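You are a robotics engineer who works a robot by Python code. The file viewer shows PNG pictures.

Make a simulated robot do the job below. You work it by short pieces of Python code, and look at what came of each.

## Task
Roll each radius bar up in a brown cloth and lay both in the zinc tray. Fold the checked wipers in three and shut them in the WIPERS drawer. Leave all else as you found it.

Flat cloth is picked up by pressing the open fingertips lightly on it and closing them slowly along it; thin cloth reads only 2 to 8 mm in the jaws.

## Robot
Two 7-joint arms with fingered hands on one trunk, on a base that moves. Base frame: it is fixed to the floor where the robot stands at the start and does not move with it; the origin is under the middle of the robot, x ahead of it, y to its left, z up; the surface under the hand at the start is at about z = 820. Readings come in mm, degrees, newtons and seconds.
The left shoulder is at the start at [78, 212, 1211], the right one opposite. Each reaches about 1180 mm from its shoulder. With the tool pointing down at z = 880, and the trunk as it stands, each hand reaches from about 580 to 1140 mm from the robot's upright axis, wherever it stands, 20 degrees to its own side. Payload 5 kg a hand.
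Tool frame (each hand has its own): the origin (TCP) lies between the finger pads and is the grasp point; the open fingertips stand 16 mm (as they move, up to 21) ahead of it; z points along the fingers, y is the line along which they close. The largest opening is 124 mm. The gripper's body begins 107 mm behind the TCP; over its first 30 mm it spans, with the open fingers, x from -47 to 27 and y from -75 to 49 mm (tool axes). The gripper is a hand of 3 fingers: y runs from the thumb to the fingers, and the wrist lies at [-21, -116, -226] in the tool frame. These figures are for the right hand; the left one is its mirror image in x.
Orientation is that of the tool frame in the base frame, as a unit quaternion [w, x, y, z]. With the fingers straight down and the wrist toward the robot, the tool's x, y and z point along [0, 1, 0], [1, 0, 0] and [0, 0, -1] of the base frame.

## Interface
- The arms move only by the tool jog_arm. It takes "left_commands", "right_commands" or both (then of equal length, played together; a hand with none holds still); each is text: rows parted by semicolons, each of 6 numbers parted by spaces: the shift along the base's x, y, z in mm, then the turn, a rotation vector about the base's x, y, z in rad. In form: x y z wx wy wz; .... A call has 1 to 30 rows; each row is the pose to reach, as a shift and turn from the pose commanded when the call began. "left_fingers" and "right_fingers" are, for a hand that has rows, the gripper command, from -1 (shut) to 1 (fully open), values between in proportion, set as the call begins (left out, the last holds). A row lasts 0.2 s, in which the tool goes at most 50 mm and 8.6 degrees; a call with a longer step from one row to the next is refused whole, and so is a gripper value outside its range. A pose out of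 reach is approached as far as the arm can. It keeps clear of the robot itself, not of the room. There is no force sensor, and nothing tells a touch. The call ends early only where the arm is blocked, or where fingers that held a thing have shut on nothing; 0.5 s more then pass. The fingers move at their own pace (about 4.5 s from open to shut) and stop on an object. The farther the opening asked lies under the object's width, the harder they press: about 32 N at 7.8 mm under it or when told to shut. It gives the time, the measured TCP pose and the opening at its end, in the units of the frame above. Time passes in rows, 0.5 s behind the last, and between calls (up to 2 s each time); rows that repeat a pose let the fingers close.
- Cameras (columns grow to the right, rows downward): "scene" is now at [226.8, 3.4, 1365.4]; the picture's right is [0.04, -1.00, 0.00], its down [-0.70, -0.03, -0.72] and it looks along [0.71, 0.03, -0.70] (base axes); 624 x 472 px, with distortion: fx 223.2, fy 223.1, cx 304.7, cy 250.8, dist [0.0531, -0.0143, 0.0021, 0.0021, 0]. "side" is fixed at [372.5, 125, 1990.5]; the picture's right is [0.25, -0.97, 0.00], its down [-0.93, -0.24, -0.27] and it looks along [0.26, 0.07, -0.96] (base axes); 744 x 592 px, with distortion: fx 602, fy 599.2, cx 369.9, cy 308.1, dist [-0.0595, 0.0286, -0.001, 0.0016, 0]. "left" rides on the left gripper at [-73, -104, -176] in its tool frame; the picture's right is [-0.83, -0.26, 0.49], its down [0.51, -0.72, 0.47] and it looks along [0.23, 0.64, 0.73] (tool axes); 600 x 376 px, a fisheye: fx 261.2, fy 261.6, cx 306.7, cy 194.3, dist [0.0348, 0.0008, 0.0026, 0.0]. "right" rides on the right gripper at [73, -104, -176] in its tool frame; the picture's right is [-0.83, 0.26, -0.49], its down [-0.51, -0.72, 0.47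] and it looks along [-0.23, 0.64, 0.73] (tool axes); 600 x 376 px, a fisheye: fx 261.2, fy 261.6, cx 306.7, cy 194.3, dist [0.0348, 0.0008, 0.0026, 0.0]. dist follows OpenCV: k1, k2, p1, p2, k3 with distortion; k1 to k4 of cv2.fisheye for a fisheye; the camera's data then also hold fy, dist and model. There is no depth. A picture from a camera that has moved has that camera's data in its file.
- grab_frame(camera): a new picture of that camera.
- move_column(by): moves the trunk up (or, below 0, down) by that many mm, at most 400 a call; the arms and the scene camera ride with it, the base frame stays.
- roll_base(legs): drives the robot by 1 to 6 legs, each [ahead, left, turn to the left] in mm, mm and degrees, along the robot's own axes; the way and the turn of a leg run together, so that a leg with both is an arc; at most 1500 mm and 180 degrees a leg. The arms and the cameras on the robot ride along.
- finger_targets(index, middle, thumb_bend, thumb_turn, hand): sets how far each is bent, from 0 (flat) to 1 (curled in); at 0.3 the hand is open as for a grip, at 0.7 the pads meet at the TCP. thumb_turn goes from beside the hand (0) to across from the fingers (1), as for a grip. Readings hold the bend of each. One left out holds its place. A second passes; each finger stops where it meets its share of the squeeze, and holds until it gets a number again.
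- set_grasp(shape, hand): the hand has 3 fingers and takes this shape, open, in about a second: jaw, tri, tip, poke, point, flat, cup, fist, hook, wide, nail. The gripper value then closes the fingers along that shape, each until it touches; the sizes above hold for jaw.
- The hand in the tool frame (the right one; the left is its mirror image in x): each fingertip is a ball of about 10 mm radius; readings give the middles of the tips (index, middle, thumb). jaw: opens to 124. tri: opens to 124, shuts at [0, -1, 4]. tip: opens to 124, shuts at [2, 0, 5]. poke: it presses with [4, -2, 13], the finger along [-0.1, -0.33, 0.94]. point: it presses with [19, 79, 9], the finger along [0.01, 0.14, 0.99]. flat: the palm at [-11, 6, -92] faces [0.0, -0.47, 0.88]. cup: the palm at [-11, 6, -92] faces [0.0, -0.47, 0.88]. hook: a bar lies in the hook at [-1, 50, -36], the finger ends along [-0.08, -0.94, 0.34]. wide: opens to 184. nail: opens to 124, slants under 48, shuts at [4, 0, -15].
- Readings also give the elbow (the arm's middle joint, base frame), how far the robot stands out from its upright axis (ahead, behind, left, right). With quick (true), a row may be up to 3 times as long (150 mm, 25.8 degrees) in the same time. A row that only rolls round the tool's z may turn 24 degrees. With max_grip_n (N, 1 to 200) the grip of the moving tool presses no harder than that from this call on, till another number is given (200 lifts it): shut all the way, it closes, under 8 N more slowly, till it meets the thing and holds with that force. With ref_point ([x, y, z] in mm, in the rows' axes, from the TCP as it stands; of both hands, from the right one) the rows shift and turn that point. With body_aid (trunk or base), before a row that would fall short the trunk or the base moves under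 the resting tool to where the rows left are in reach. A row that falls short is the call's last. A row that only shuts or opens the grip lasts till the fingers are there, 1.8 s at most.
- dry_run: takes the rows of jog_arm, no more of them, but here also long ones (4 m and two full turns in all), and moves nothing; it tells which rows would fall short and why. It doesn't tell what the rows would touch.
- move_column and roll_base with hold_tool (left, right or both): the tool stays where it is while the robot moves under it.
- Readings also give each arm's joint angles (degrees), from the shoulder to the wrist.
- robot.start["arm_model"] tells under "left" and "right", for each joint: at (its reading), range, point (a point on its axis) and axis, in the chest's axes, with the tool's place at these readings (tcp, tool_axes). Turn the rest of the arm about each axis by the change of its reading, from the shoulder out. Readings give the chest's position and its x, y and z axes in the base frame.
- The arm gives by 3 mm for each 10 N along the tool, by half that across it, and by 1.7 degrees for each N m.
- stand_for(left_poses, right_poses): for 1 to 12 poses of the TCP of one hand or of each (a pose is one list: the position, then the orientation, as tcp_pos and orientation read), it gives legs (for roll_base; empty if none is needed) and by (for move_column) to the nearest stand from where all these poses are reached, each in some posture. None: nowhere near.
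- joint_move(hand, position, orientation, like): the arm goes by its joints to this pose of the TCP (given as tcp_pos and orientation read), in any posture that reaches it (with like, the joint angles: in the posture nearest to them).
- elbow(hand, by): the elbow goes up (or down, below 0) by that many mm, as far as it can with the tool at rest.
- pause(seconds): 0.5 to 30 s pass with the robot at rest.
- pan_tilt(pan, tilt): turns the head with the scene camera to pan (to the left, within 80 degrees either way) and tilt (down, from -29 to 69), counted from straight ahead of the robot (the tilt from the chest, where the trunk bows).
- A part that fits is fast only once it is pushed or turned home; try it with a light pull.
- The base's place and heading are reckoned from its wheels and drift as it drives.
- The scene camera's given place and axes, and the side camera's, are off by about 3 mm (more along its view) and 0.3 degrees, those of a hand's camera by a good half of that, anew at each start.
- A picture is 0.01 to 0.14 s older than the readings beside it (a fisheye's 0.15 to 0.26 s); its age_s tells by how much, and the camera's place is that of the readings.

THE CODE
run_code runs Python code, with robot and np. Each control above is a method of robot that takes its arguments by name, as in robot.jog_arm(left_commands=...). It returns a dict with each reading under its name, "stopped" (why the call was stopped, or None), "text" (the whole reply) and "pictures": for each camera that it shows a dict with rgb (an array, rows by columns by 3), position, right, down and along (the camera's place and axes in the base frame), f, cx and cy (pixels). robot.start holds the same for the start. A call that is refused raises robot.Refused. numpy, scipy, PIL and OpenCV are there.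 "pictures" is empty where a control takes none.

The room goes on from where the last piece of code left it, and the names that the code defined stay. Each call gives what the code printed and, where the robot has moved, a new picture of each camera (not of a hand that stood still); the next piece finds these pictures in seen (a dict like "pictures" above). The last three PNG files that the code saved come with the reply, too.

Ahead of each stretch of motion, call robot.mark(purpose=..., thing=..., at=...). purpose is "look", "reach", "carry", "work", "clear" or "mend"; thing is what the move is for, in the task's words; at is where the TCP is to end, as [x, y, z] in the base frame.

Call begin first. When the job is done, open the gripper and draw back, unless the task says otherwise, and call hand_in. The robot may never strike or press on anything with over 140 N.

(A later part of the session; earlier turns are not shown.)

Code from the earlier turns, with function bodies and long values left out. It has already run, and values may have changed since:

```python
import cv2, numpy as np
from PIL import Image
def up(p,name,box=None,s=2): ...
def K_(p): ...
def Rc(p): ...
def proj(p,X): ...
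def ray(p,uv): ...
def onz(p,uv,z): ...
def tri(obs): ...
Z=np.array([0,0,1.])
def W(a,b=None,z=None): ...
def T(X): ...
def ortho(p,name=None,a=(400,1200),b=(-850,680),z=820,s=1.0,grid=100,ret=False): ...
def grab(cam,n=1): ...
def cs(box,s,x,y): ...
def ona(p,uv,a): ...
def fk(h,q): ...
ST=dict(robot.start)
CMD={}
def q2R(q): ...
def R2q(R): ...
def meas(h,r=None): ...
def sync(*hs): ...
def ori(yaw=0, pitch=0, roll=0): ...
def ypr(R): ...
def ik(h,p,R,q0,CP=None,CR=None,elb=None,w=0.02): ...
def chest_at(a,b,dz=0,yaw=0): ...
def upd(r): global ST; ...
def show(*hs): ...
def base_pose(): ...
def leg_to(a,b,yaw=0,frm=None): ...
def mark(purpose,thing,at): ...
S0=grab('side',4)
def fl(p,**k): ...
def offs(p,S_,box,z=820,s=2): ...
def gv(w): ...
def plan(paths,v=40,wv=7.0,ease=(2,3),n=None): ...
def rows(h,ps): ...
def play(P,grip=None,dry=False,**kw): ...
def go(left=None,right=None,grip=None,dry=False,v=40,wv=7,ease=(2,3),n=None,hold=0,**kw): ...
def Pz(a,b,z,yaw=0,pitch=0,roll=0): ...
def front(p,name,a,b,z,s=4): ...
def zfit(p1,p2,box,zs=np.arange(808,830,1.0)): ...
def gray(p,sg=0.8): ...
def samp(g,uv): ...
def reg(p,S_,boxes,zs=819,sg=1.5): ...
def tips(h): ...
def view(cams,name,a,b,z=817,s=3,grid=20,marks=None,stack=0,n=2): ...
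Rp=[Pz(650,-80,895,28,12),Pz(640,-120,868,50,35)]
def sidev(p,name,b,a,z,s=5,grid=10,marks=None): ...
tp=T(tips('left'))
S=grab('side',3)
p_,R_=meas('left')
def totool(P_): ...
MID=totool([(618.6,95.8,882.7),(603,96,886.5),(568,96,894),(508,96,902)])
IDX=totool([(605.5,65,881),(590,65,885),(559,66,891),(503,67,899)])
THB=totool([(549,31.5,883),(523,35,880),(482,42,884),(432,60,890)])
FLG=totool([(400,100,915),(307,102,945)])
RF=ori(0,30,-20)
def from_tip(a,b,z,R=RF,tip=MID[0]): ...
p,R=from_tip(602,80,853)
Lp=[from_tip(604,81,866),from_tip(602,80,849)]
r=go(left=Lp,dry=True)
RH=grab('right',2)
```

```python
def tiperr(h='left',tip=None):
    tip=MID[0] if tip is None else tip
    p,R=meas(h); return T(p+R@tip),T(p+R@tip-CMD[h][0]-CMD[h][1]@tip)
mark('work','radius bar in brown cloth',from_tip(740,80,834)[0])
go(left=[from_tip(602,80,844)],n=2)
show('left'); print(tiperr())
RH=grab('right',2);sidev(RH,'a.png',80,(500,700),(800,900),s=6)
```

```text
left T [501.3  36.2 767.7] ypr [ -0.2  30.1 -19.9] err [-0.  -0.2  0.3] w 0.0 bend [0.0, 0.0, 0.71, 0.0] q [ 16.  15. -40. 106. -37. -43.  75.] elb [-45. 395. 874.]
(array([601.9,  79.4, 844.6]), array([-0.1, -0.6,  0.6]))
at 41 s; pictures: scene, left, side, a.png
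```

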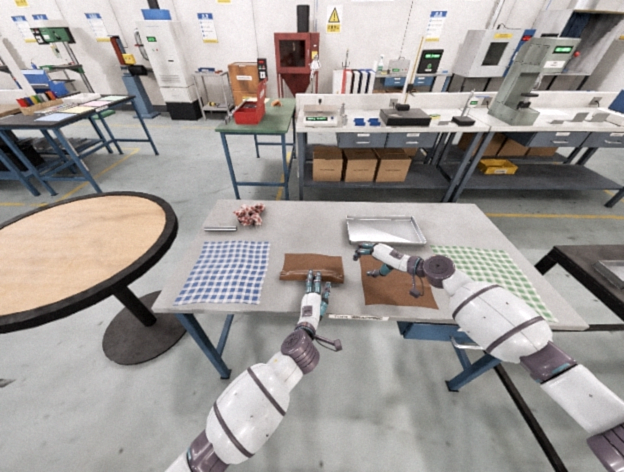

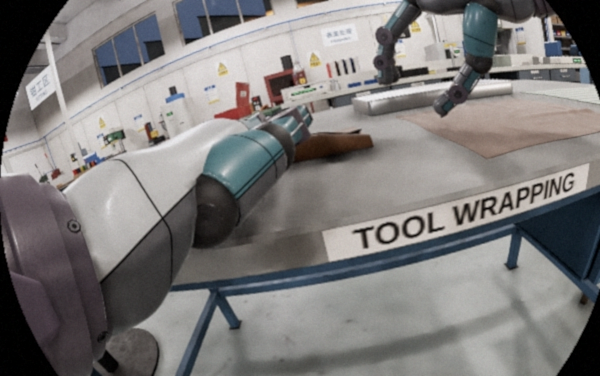

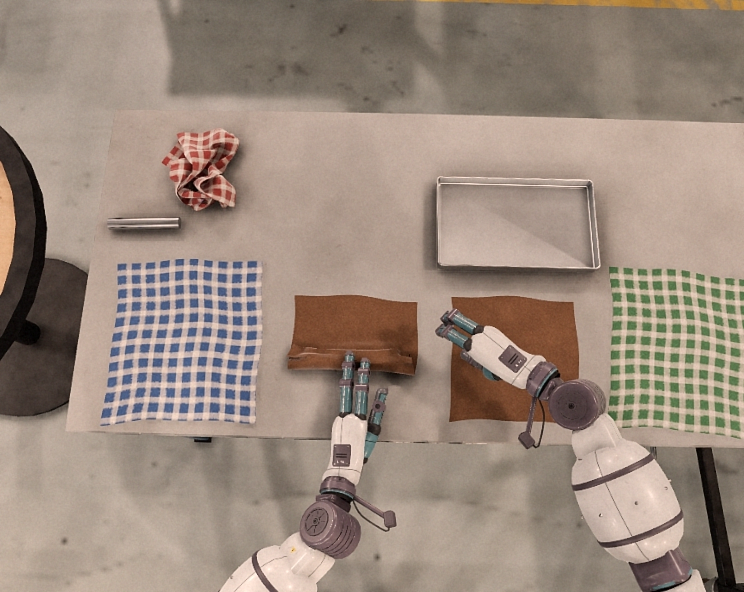

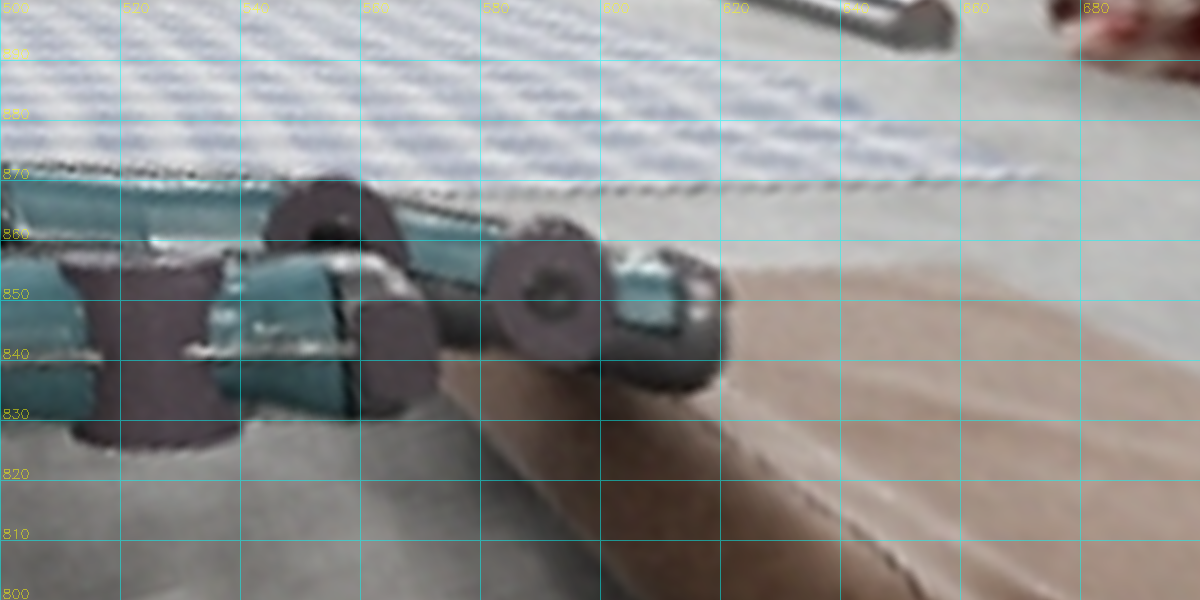

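```python
go(left=[from_tip(603,80,840.5),from_tip(615,80,839),from_tip(672,80,836)],v=8,ease=(1,1))
show('left'); print(tiperr())
RH=grab('right',2);up(RH,'a.png',(20,20,340,260),4)
view(['side'],'c.png',(540,780),(-80,240),z=835,s=4)
```

```text
left T [571.1  36.2 760. ] ypr [ -0.1  30.5 -19.8] err [-0.2 -0.2  0.6] w 0.0 bend [0.0, 0.04, 0.71, 0.0] q [ 22.  13. -39.  98. -34. -40.  75.] elb [ 11. 379. 877.]
(array([671.2,  79.6, 837.5]), array([-0.8, -0.4,  1.5]))
at 47 s; pictures: scene, left, side, a.png, c.png
```

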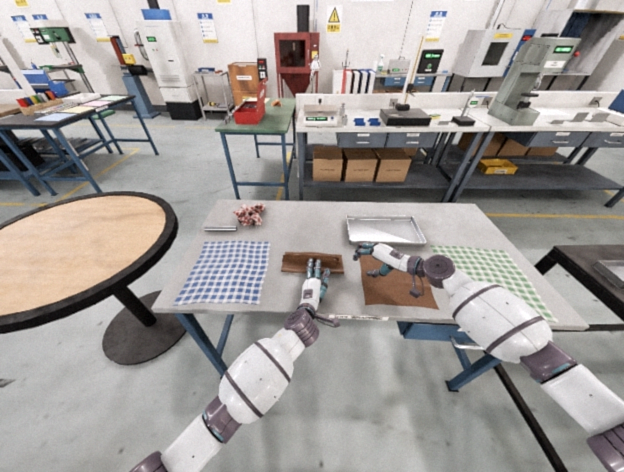

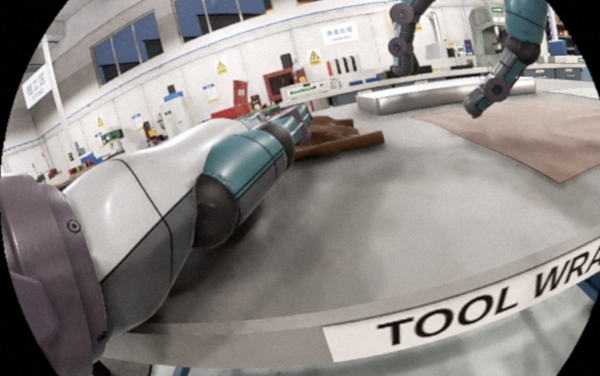

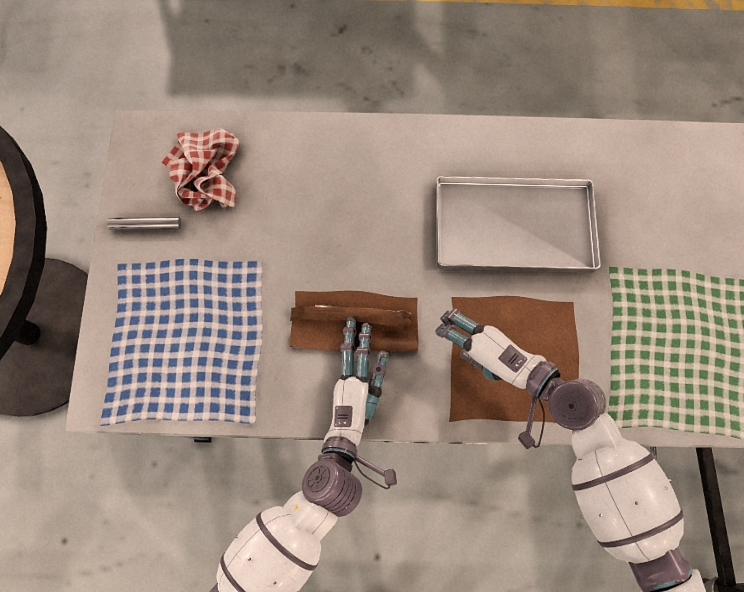

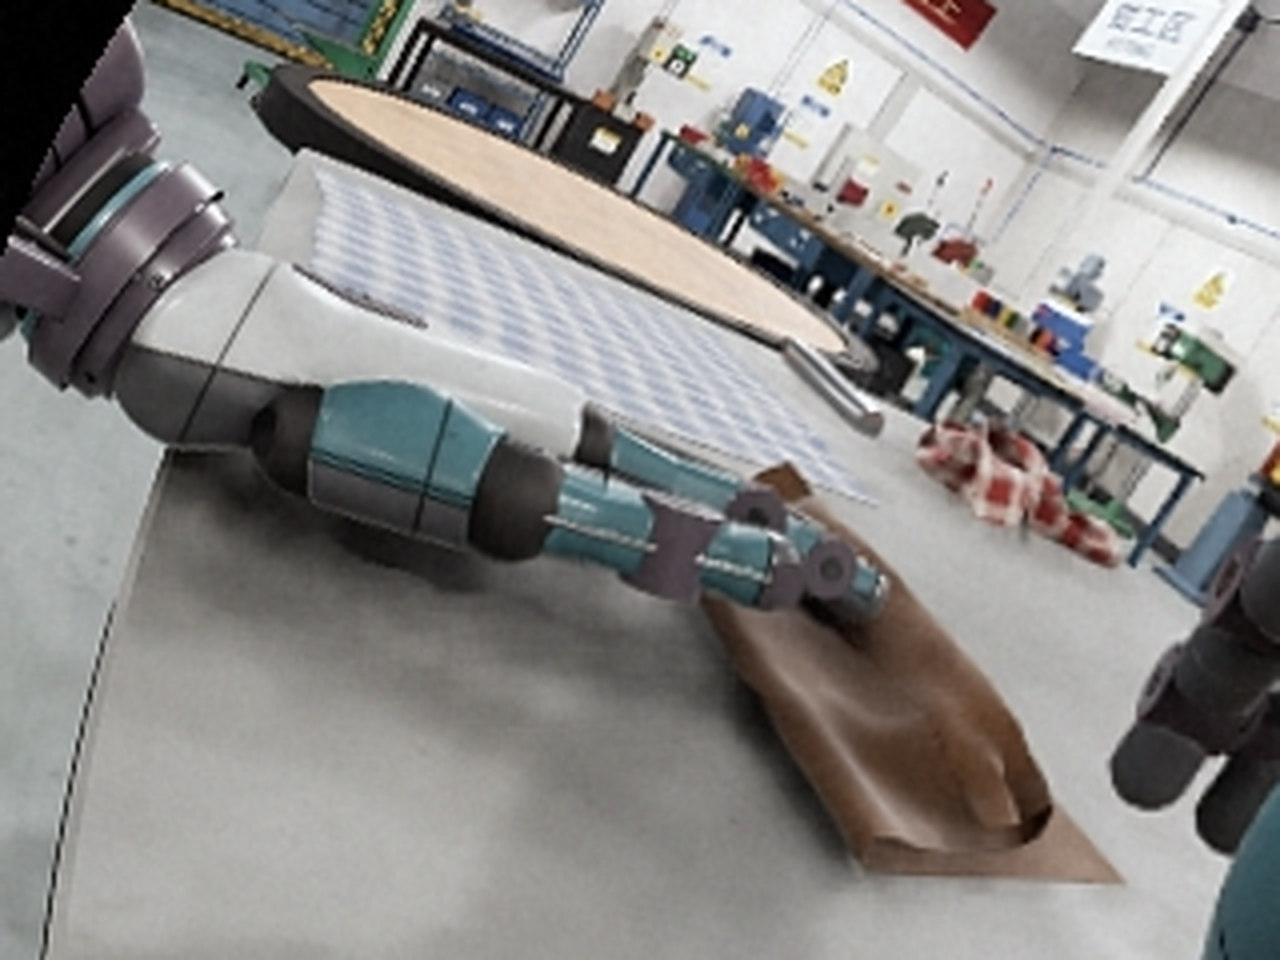

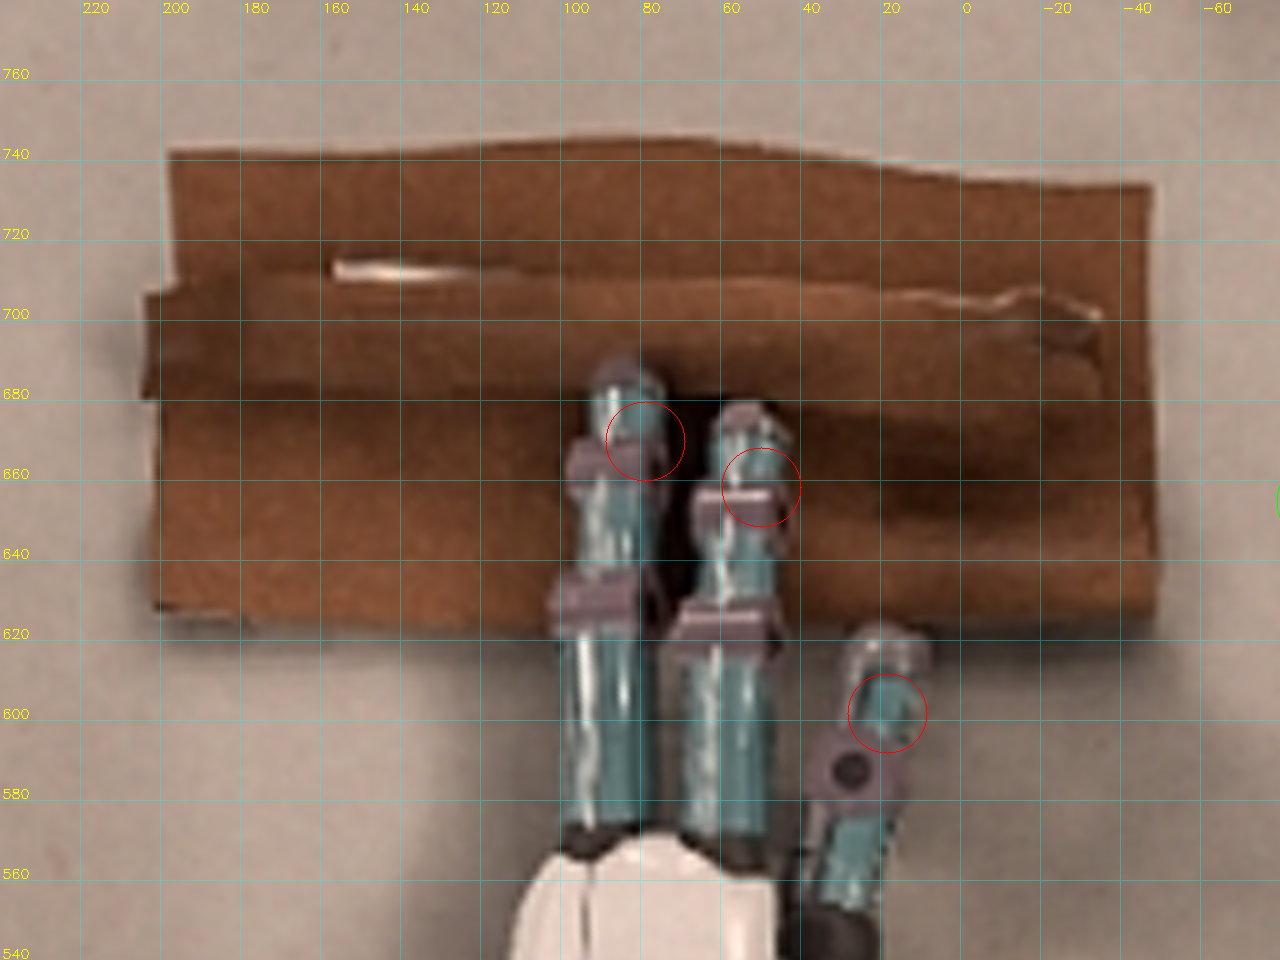

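```python
S=grab('side',6);RH=grab('right',6);LH=grab('left',4);C=grab('scene',6)
def enh(p,box,s,g=0.6):
    im=np.asarray(Image.fromarray(p['rgb']).crop(box).resize((int((box[2]-box[0])*s),int((box[3]-box[1])*s)),Image.LANCZOS)).astype(float)/255
    return (im**g*255).astype(np.uint8)
Image.fromarray(enh(S,(280,280,430,370),9)).save('a.png')
Image.fromarray(enh(RH,(170,120,320,250),9)).save('b.png')
Image.fromarray(np.vstack([enh(LH,(270,100,400,170),10),enh(C,(275,243,353,285),1300/78)[:,:1300]])).save('c.png')
```

```text
at 47 s; pictures: a.png, b.png, c.png
```

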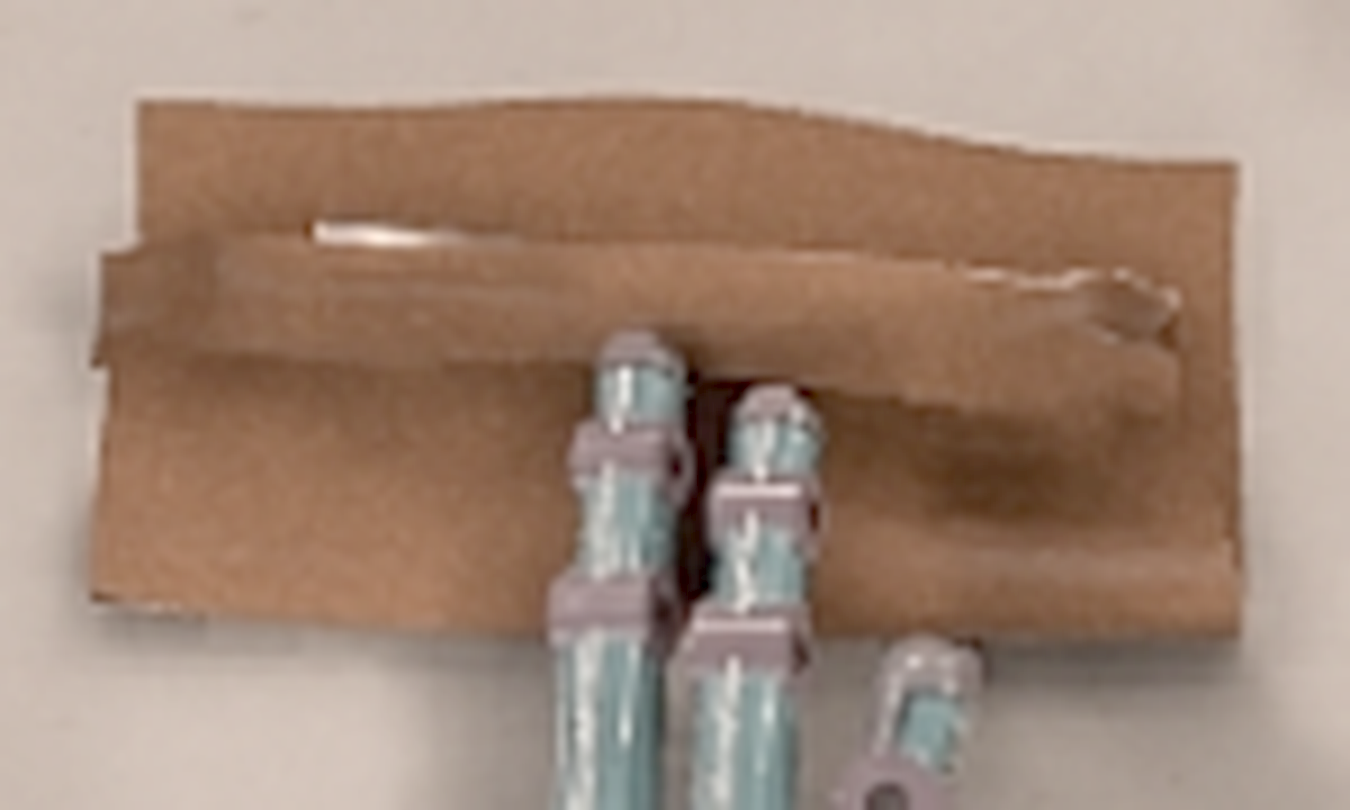

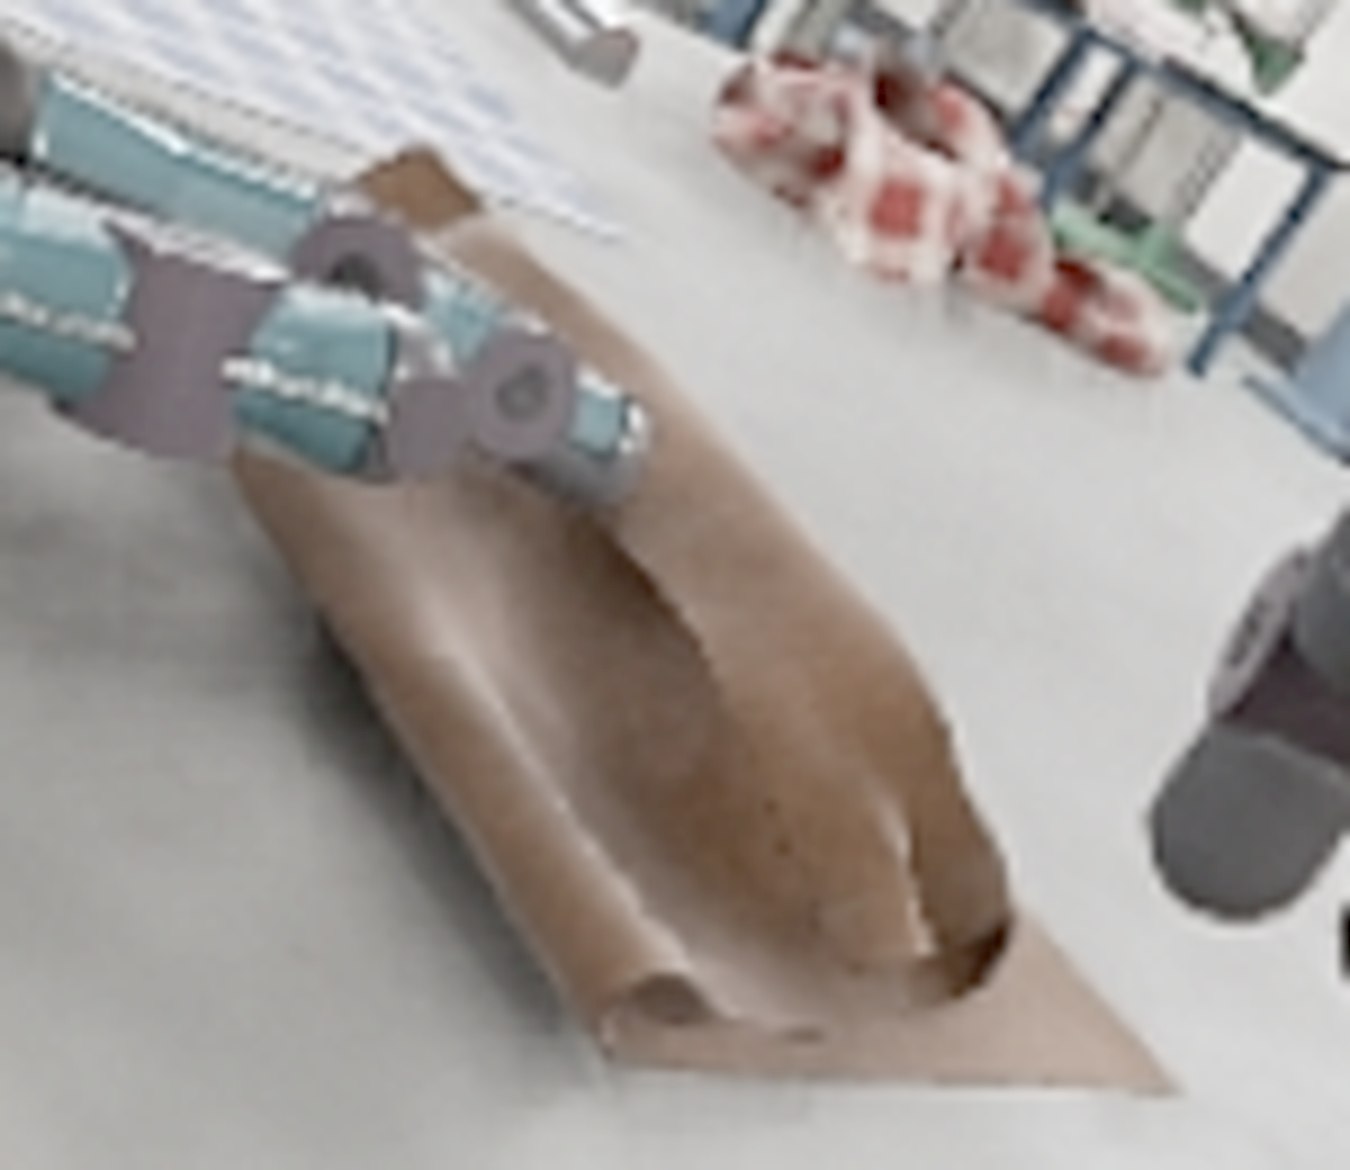

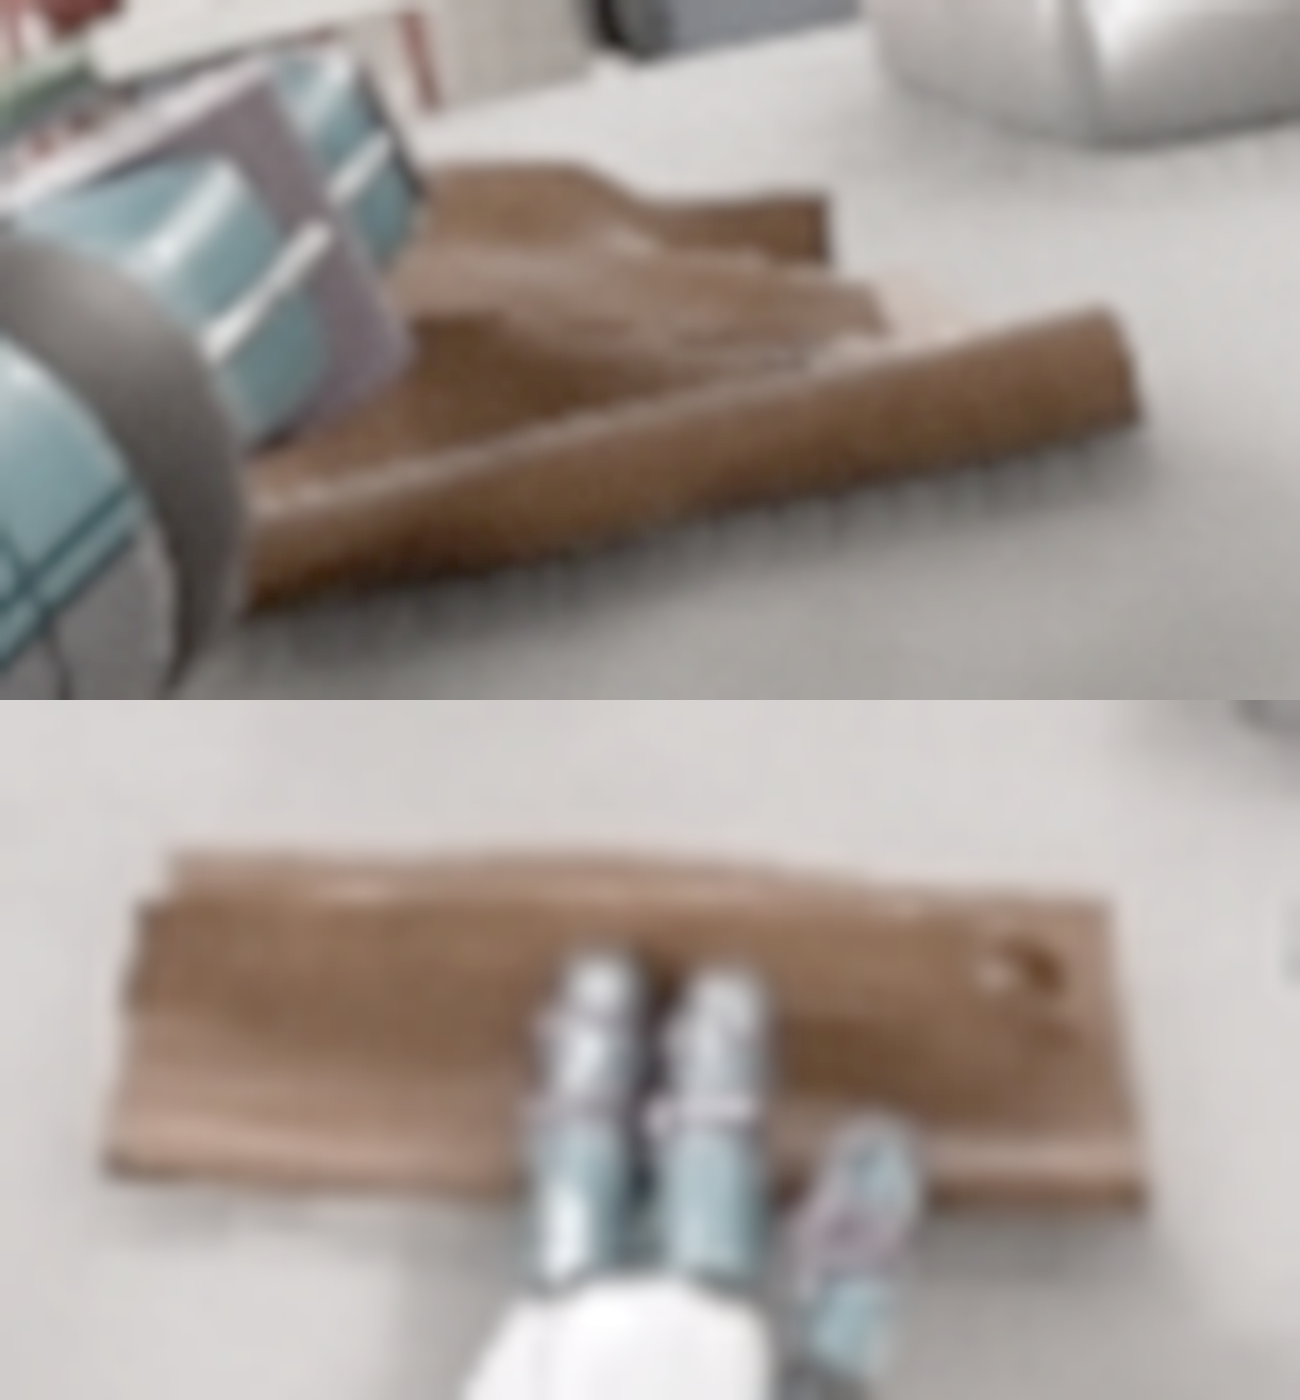

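```python
mark('mend','radius bar in brown cloth',W(702,82,838))
Lp=[from_tip(660,82,866),from_tip(560,105,875),from_tip(490,130,875)]
Rp=[Pz(645,-100,885,46,32),Pz(675,-10,905,22,14),Pz(700,82,875,0,0)]
r=go(left=Lp,right=Rp,dry=True)
if 'every row' in r['text']: go(left=Lp,right=Rp,grip={'right':48},v=30)
show()
RH=grab('right',3);up(RH,'a.png',(140,120,420,350),4.5)
view([RH],'b.png',(600,780),(-60,240),z=832,s=4)
```

```text
DRY 12 every row is in reach
left fingertips at the last pose, as now bent (base frame): [[442.0, 205.0, 884.0], [449.0, 237.0, 874.0], [394.0, 161.0, 895.0]]
right fingertips at the last pose, as now bent (base frame): [[697.0, 254.0, 870.0], [704.0, 231.0, 869.0], [626.0, 229.0, 872.0]]
left T [388.7  86.3 798.2] ypr [ -0.   29.9 -20.1] err [-0.6 -0.1 -0.2] w 0.0 bend [0.0, 0.0, 0.71, 0.0] q [  3.  24. -39. 122. -40. -46.  77.] elb [-142.  462.  899.]
right T [699.3  81.9 873.7] ypr [-0.2 -0.4 -0. ] err [-0.7 -0.1 -1.3] w 47.7 bend [0.54, 0.54, 0.55, 1.0] q [ 56.  13. -43.  85.  12. -79.  41.] elb [ 252. -214. 1000.]
at 50 s; pictures: scene, right, left, side, a.png, b.png
```

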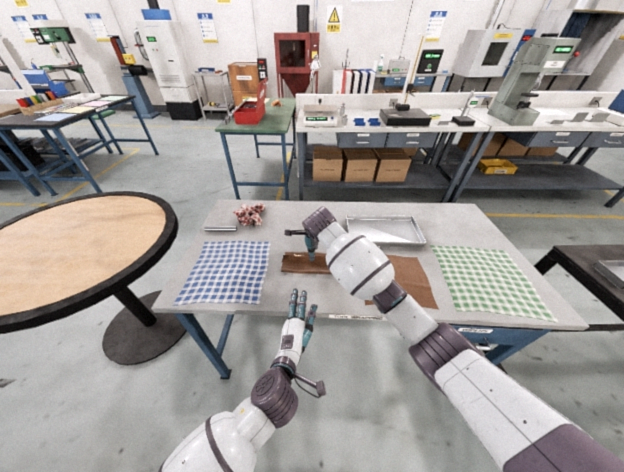

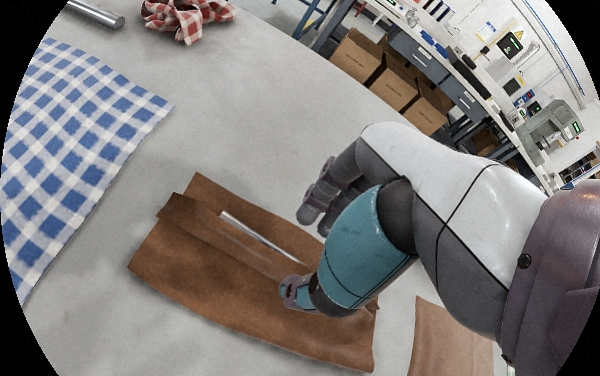

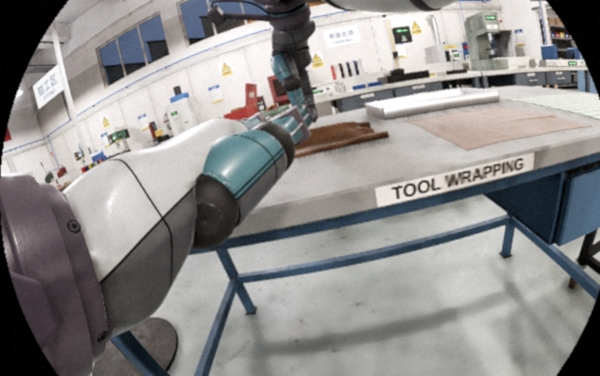

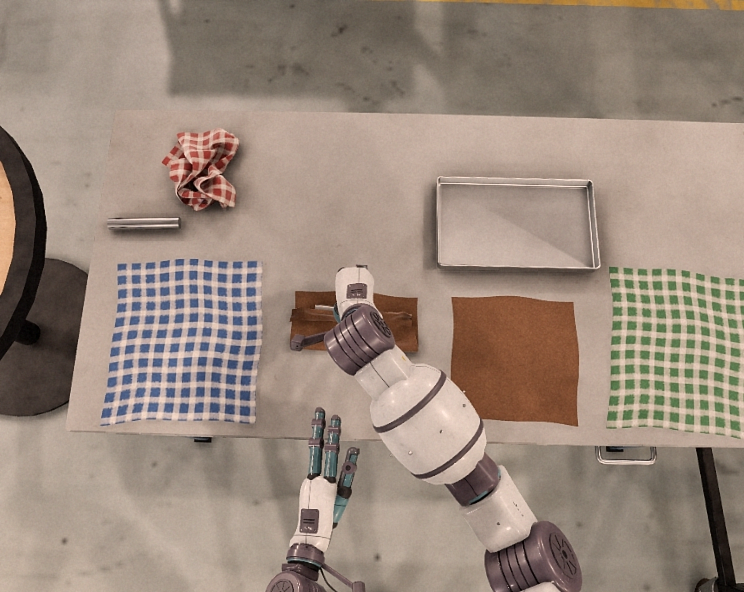

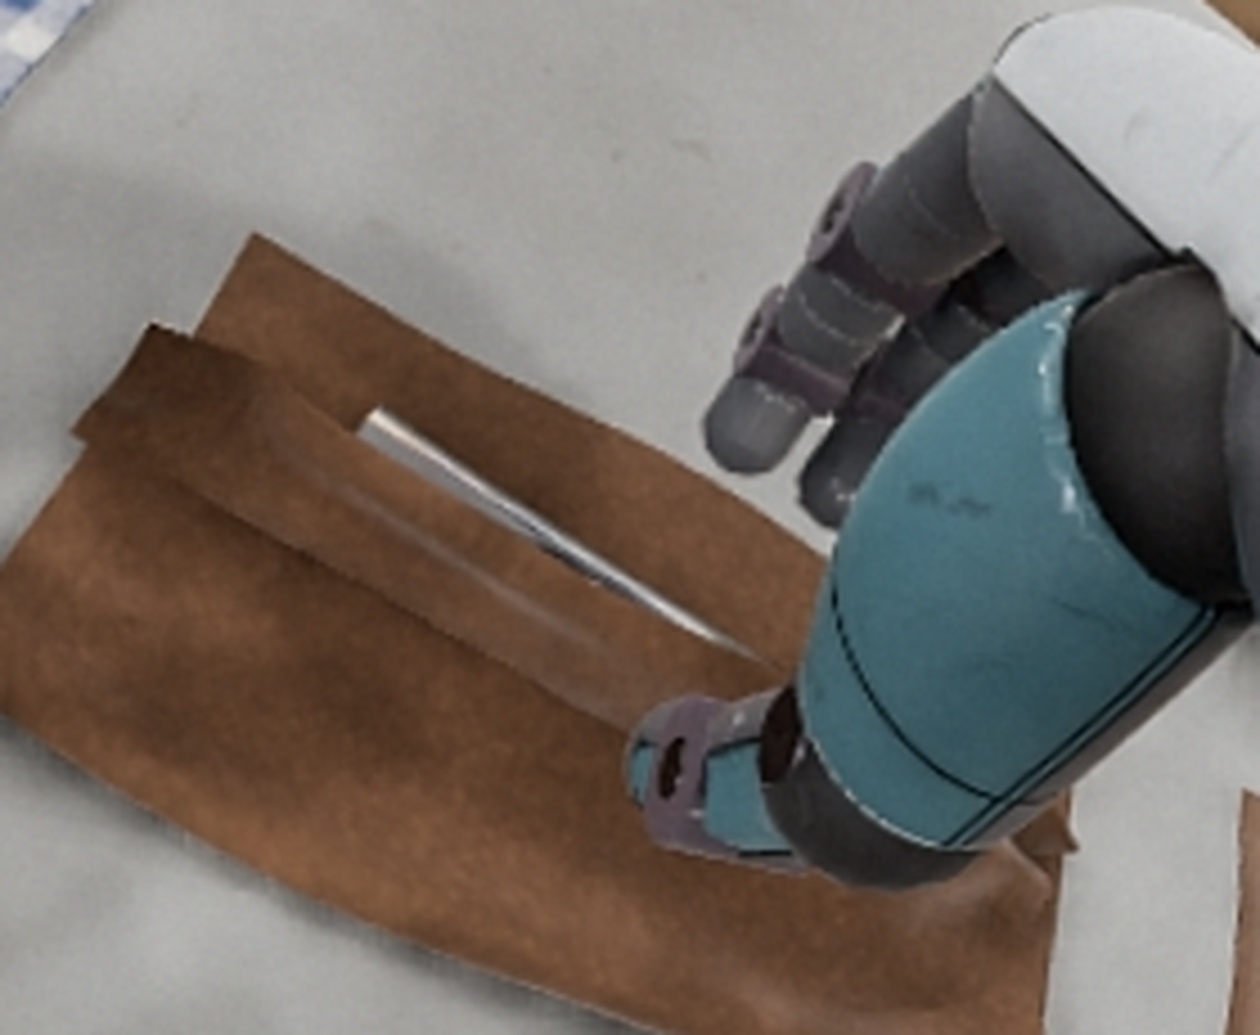

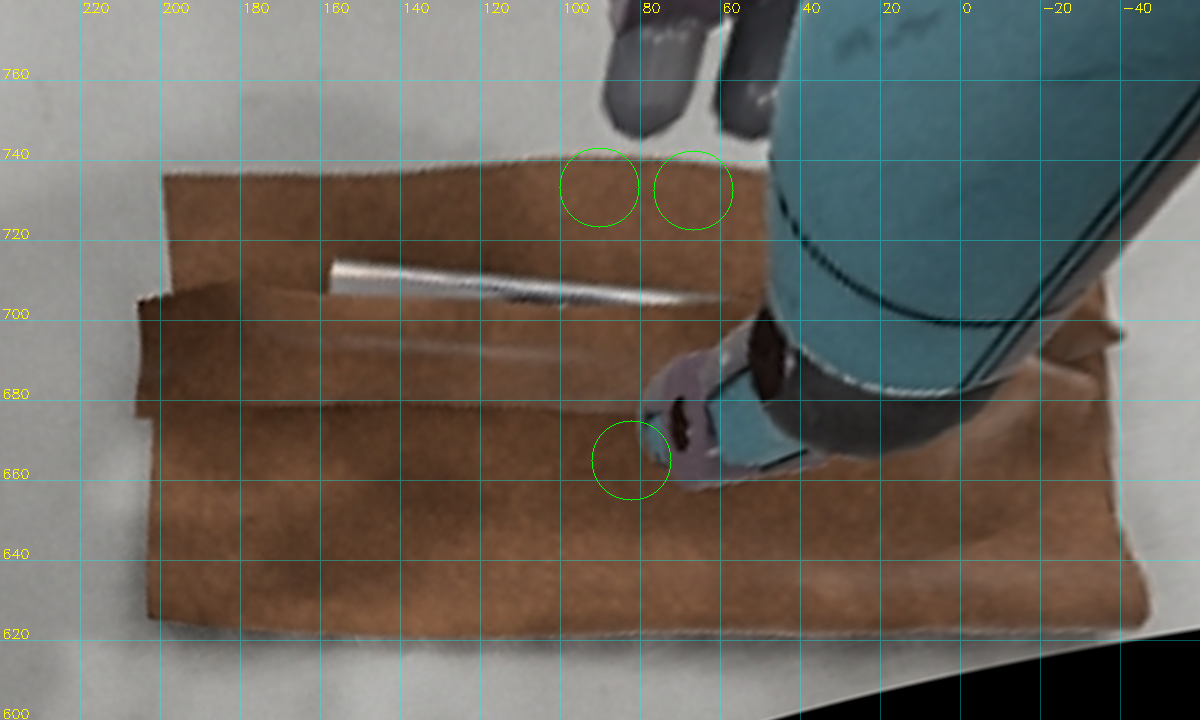

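```python
def overlay(p,name,box,s,pts,rad=10):
    im=np.asarray(Image.fromarray(p['rgb']).crop(box).resize((int((box[2]-box[0])*s),int((box[3]-box[1])*s)),Image.LANCZOS)).copy()
    for X in pts:
        d=X-p['position'];d/=np.linalg.norm(d);e1=np.cross(d,Z+.01);e1/=np.linalg.norm(e1);e2=np.cross(d,e1)
        c=np.array([X+rad*(np.cos(t)*e1+np.sin(t)*e2) for t in np.linspace(0,6.283,40)])
        uv=(proj(p,c)-box[:2]+.5)*s-.5; cv2.polylines(im,[uv.astype(np.int32)],True,(255,0,0),1)
    if name: Image.fromarray(im).save(name)
    return im
overlay(RH,'a.png',(200,170,360,330),8,tips('right'))
print(T(tips('right')),T(RH['position']))
# far silhouette of the bar
g=RH['rgb'].astype(float); wht=g[...,2]/(g[...,0]+1)
for b in (150,135,120,105,90,80,70):
    A=np.arange(690,725,.25); uv=proj(RH,W(np.c_[A,np.full(len(A),b),np.full(len(A),833.5)])); v=samp(g[...,2],uv)
    i=np.where(v>(v.max()+v[-1])/2)[0]; print(b,A[i[0]],A[i[-1]])
```

```text
[[733.   90.2 868.1]
 [732.4  66.6 867.8]
 [664.9  82.2 871.1]] [ 596.1  155.1 1050.6]
150 707.0 712.75
135 706.0 711.5
120 705.0 710.25
105 706.0 708.75
90 704.75 707.5
80 703.5 706.5
70 690.0 706.0
at 50 s; pictures: a.png
```

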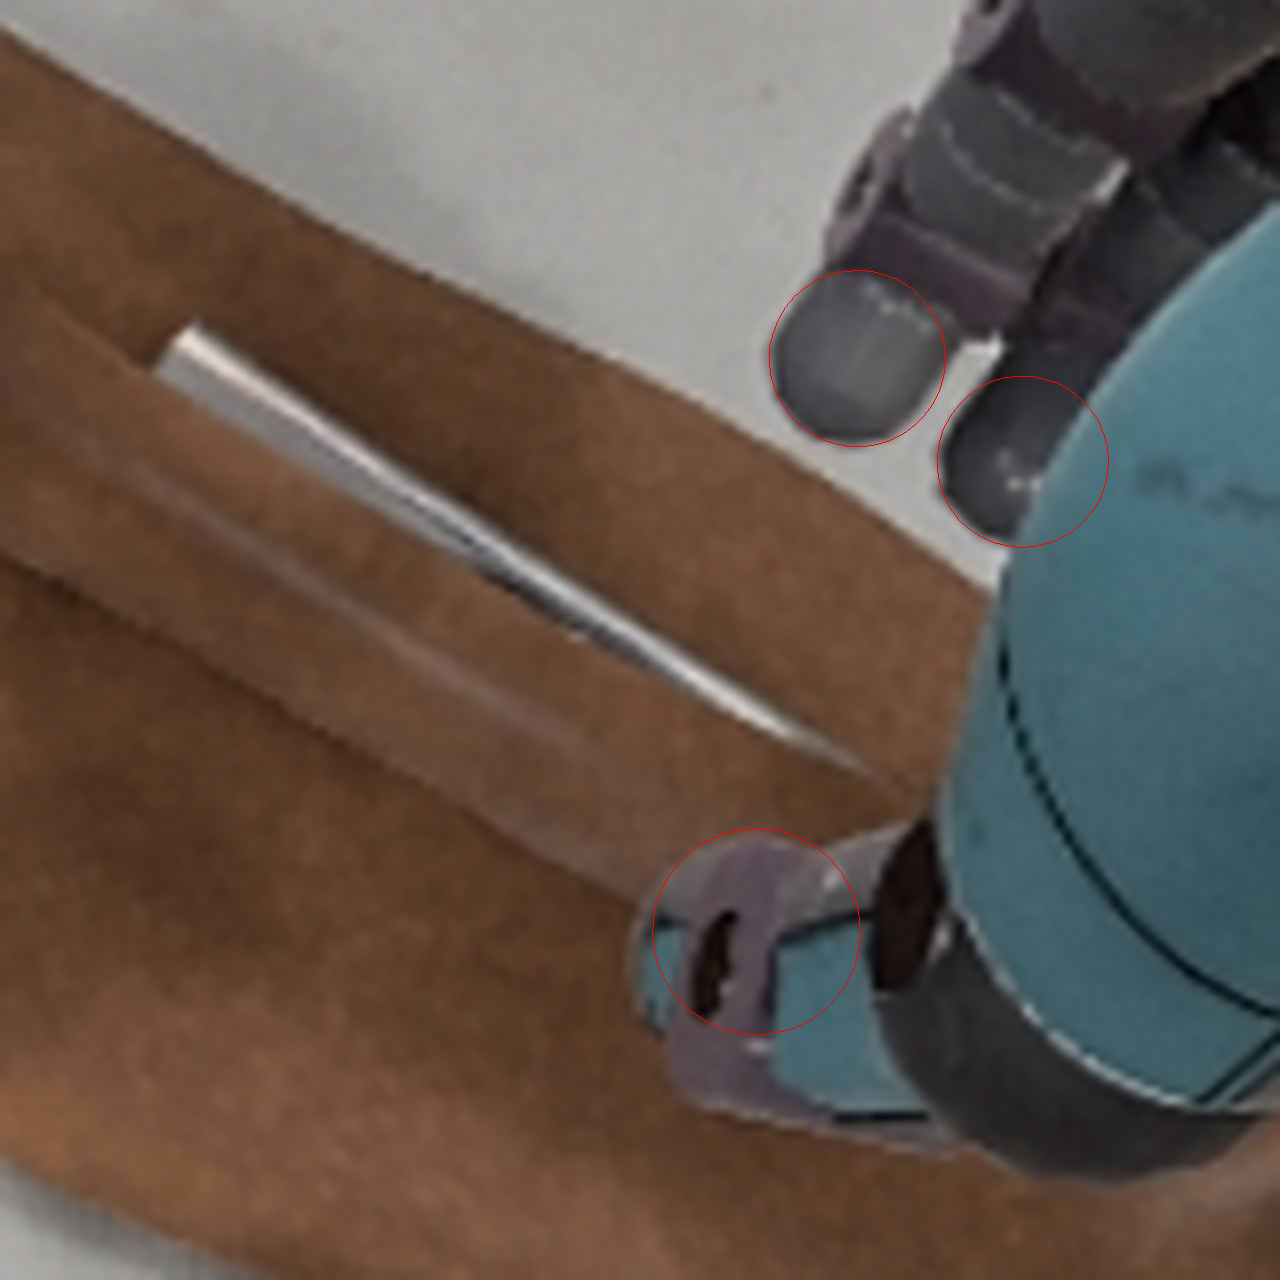

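```python
print(reg(RH,S0,[(600,790,275,380)],sg=1))
FT=np.mean(ST['right_fingertips'][:2],0); RY=ori(-5,-3)
def ft(a,b,z,R=None): 
    R=RY if R is None else R
    return (W(a,b,z)-R@FT,R)
go(right=[ft(694,78,856.5)],v=14,ease=(1,2))
show('right');print(tiperr('right',FT))
RH=grab('right',2);overlay(RH,'a.png',(200,170,360,330),8,tips('right'))
```

```text
da -2.9 db 1.5 z 818.1 rot 0.28 rms 0.28
right T [660.8  84.6 863.1] ypr [-5.  -3.3 -0. ] err [-0.6  0.4 -0.7] w 47.7 bend [0.54, 0.54, 0.55, 1.0] q [ 53.  12. -43.  89.  10. -85.  46.] elb [ 235. -211.  983.]
(array([693.4,  78.3, 855.6]), array([-0.6,  0.3, -0.9]))
at 52 s; pictures: scene, right, side, a.png
```

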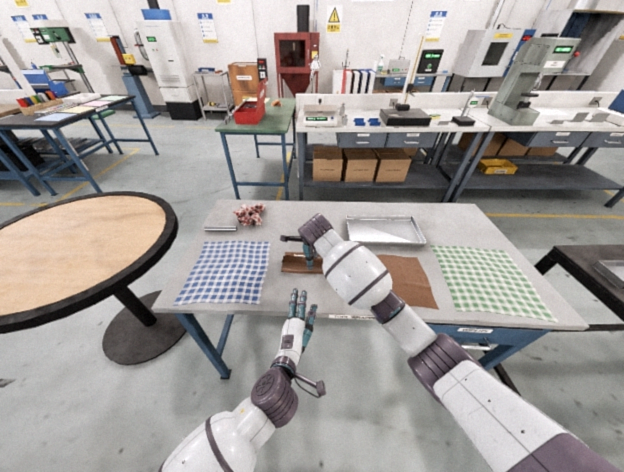

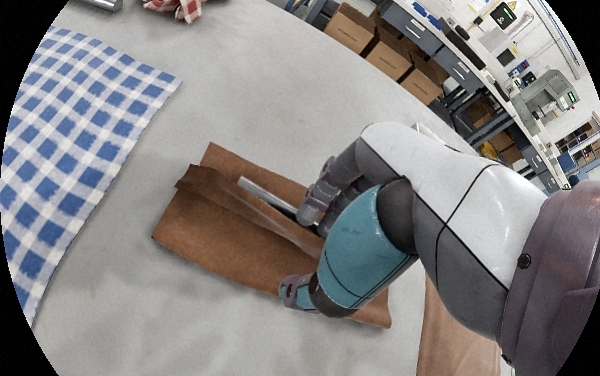

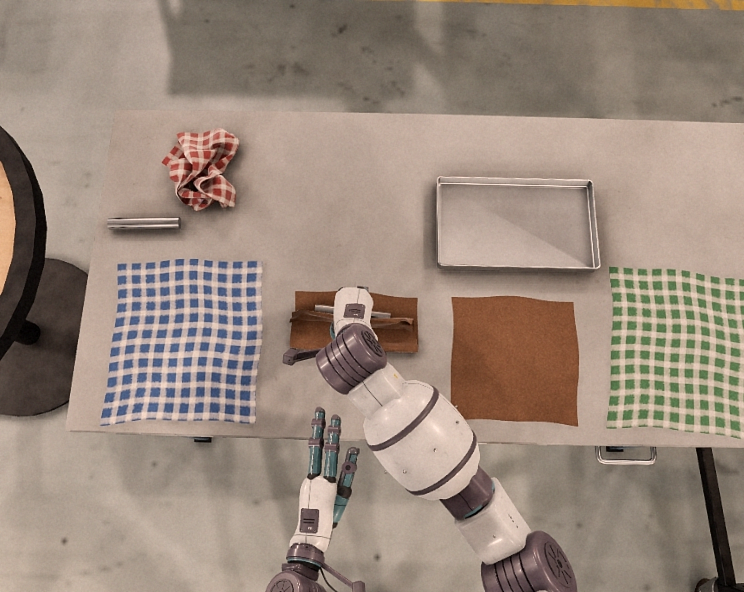

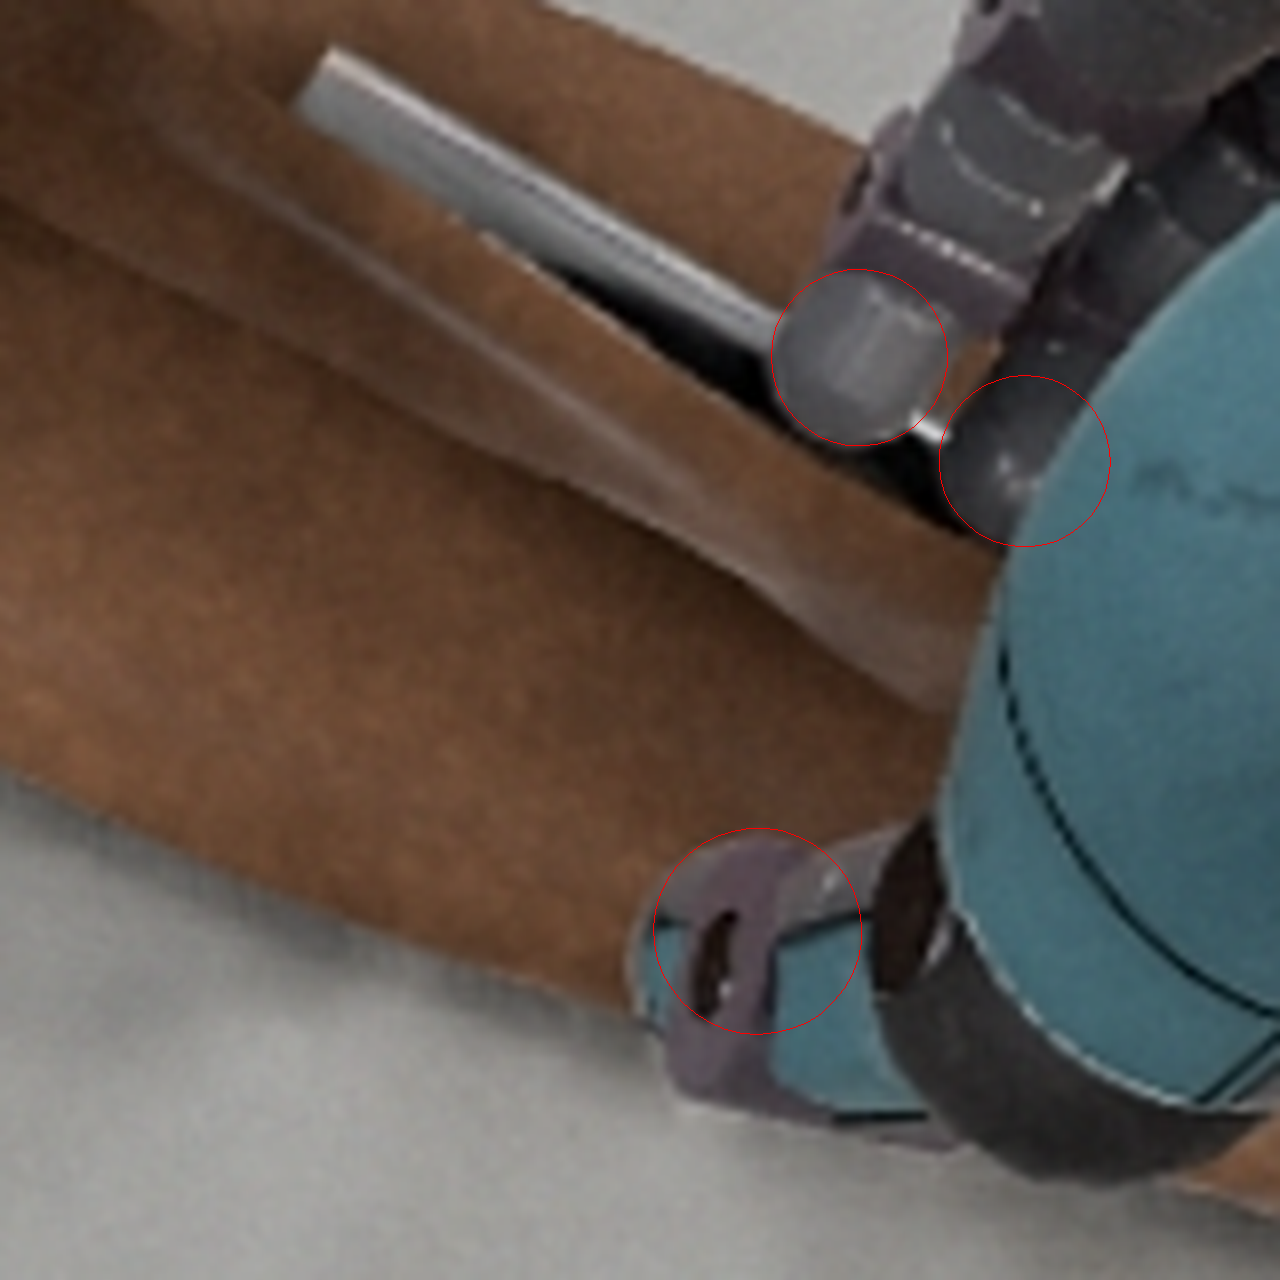

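```python
mark('mend','brown cloth',W(680,183,836))
Lp=[Pz(440,120,850,-2,24,-14),Pz(570,170,890,-5,10,-4),Pz(675,184,888,-6,0)]
Rp=[Pz(664,70,885,-3,-2),Pz(668,5,895,4,0),Pz(672,-18,890,6,0)]
r=go(left=Lp,right=Rp,dry=True)
if 'every row' in r['text']:
    go(left=Lp,right=Rp,grip={'right':40})
    r=upd(robot.set_grasp(shape='jaw',hand='left'))
show()
RH=grab('right',3);LH=grab('left',3);S=grab('side',3)
Image.fromarray(enh(RH,(40,60,360,330),4,.75)).save('a.png');Image.fromarray(enh(LH,(270,60,590,330),4,.75)).save('b.png')
view([S],'c.png',(580,780),(-80,240),z=835,s=4)
```

```text
DRY 11 every row is in reach
left fingertips at the last pose, as now bent (base frame): [[736.0, 330.0, 918.0], [744.0, 362.0, 912.0], [691.0, 290.0, 946.0]]
right fingertips at the last pose, as now bent (base frame): [[688.0, 152.0, 884.0], [695.0, 130.0, 884.0], [625.0, 122.0, 887.0]]
left T [674.8 184.1 887.9] ypr [-6.1  0.2  0.2] err [-0.2  0.1 -0.1] w 118.4 bend [0.3, 0.29, 0.33, 0.91] q [ 53.  26. -42.  94.  23. -76.  34.] elb [ 218.  479. 1012.]
right T [671.5 -17.9 889.4] ypr [ 6.  -0.4 -0.2] err [-0.5  0.1 -0.6] w 38.4 bend [0.57, 0.57, 0.58, 1.0] q [ 52.  23. -38.  94.  21. -78.  32.] elb [ 216. -302.  998.]
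at 55 s; pictures: scene, right, left, side, a.png, b.png, c.png
```

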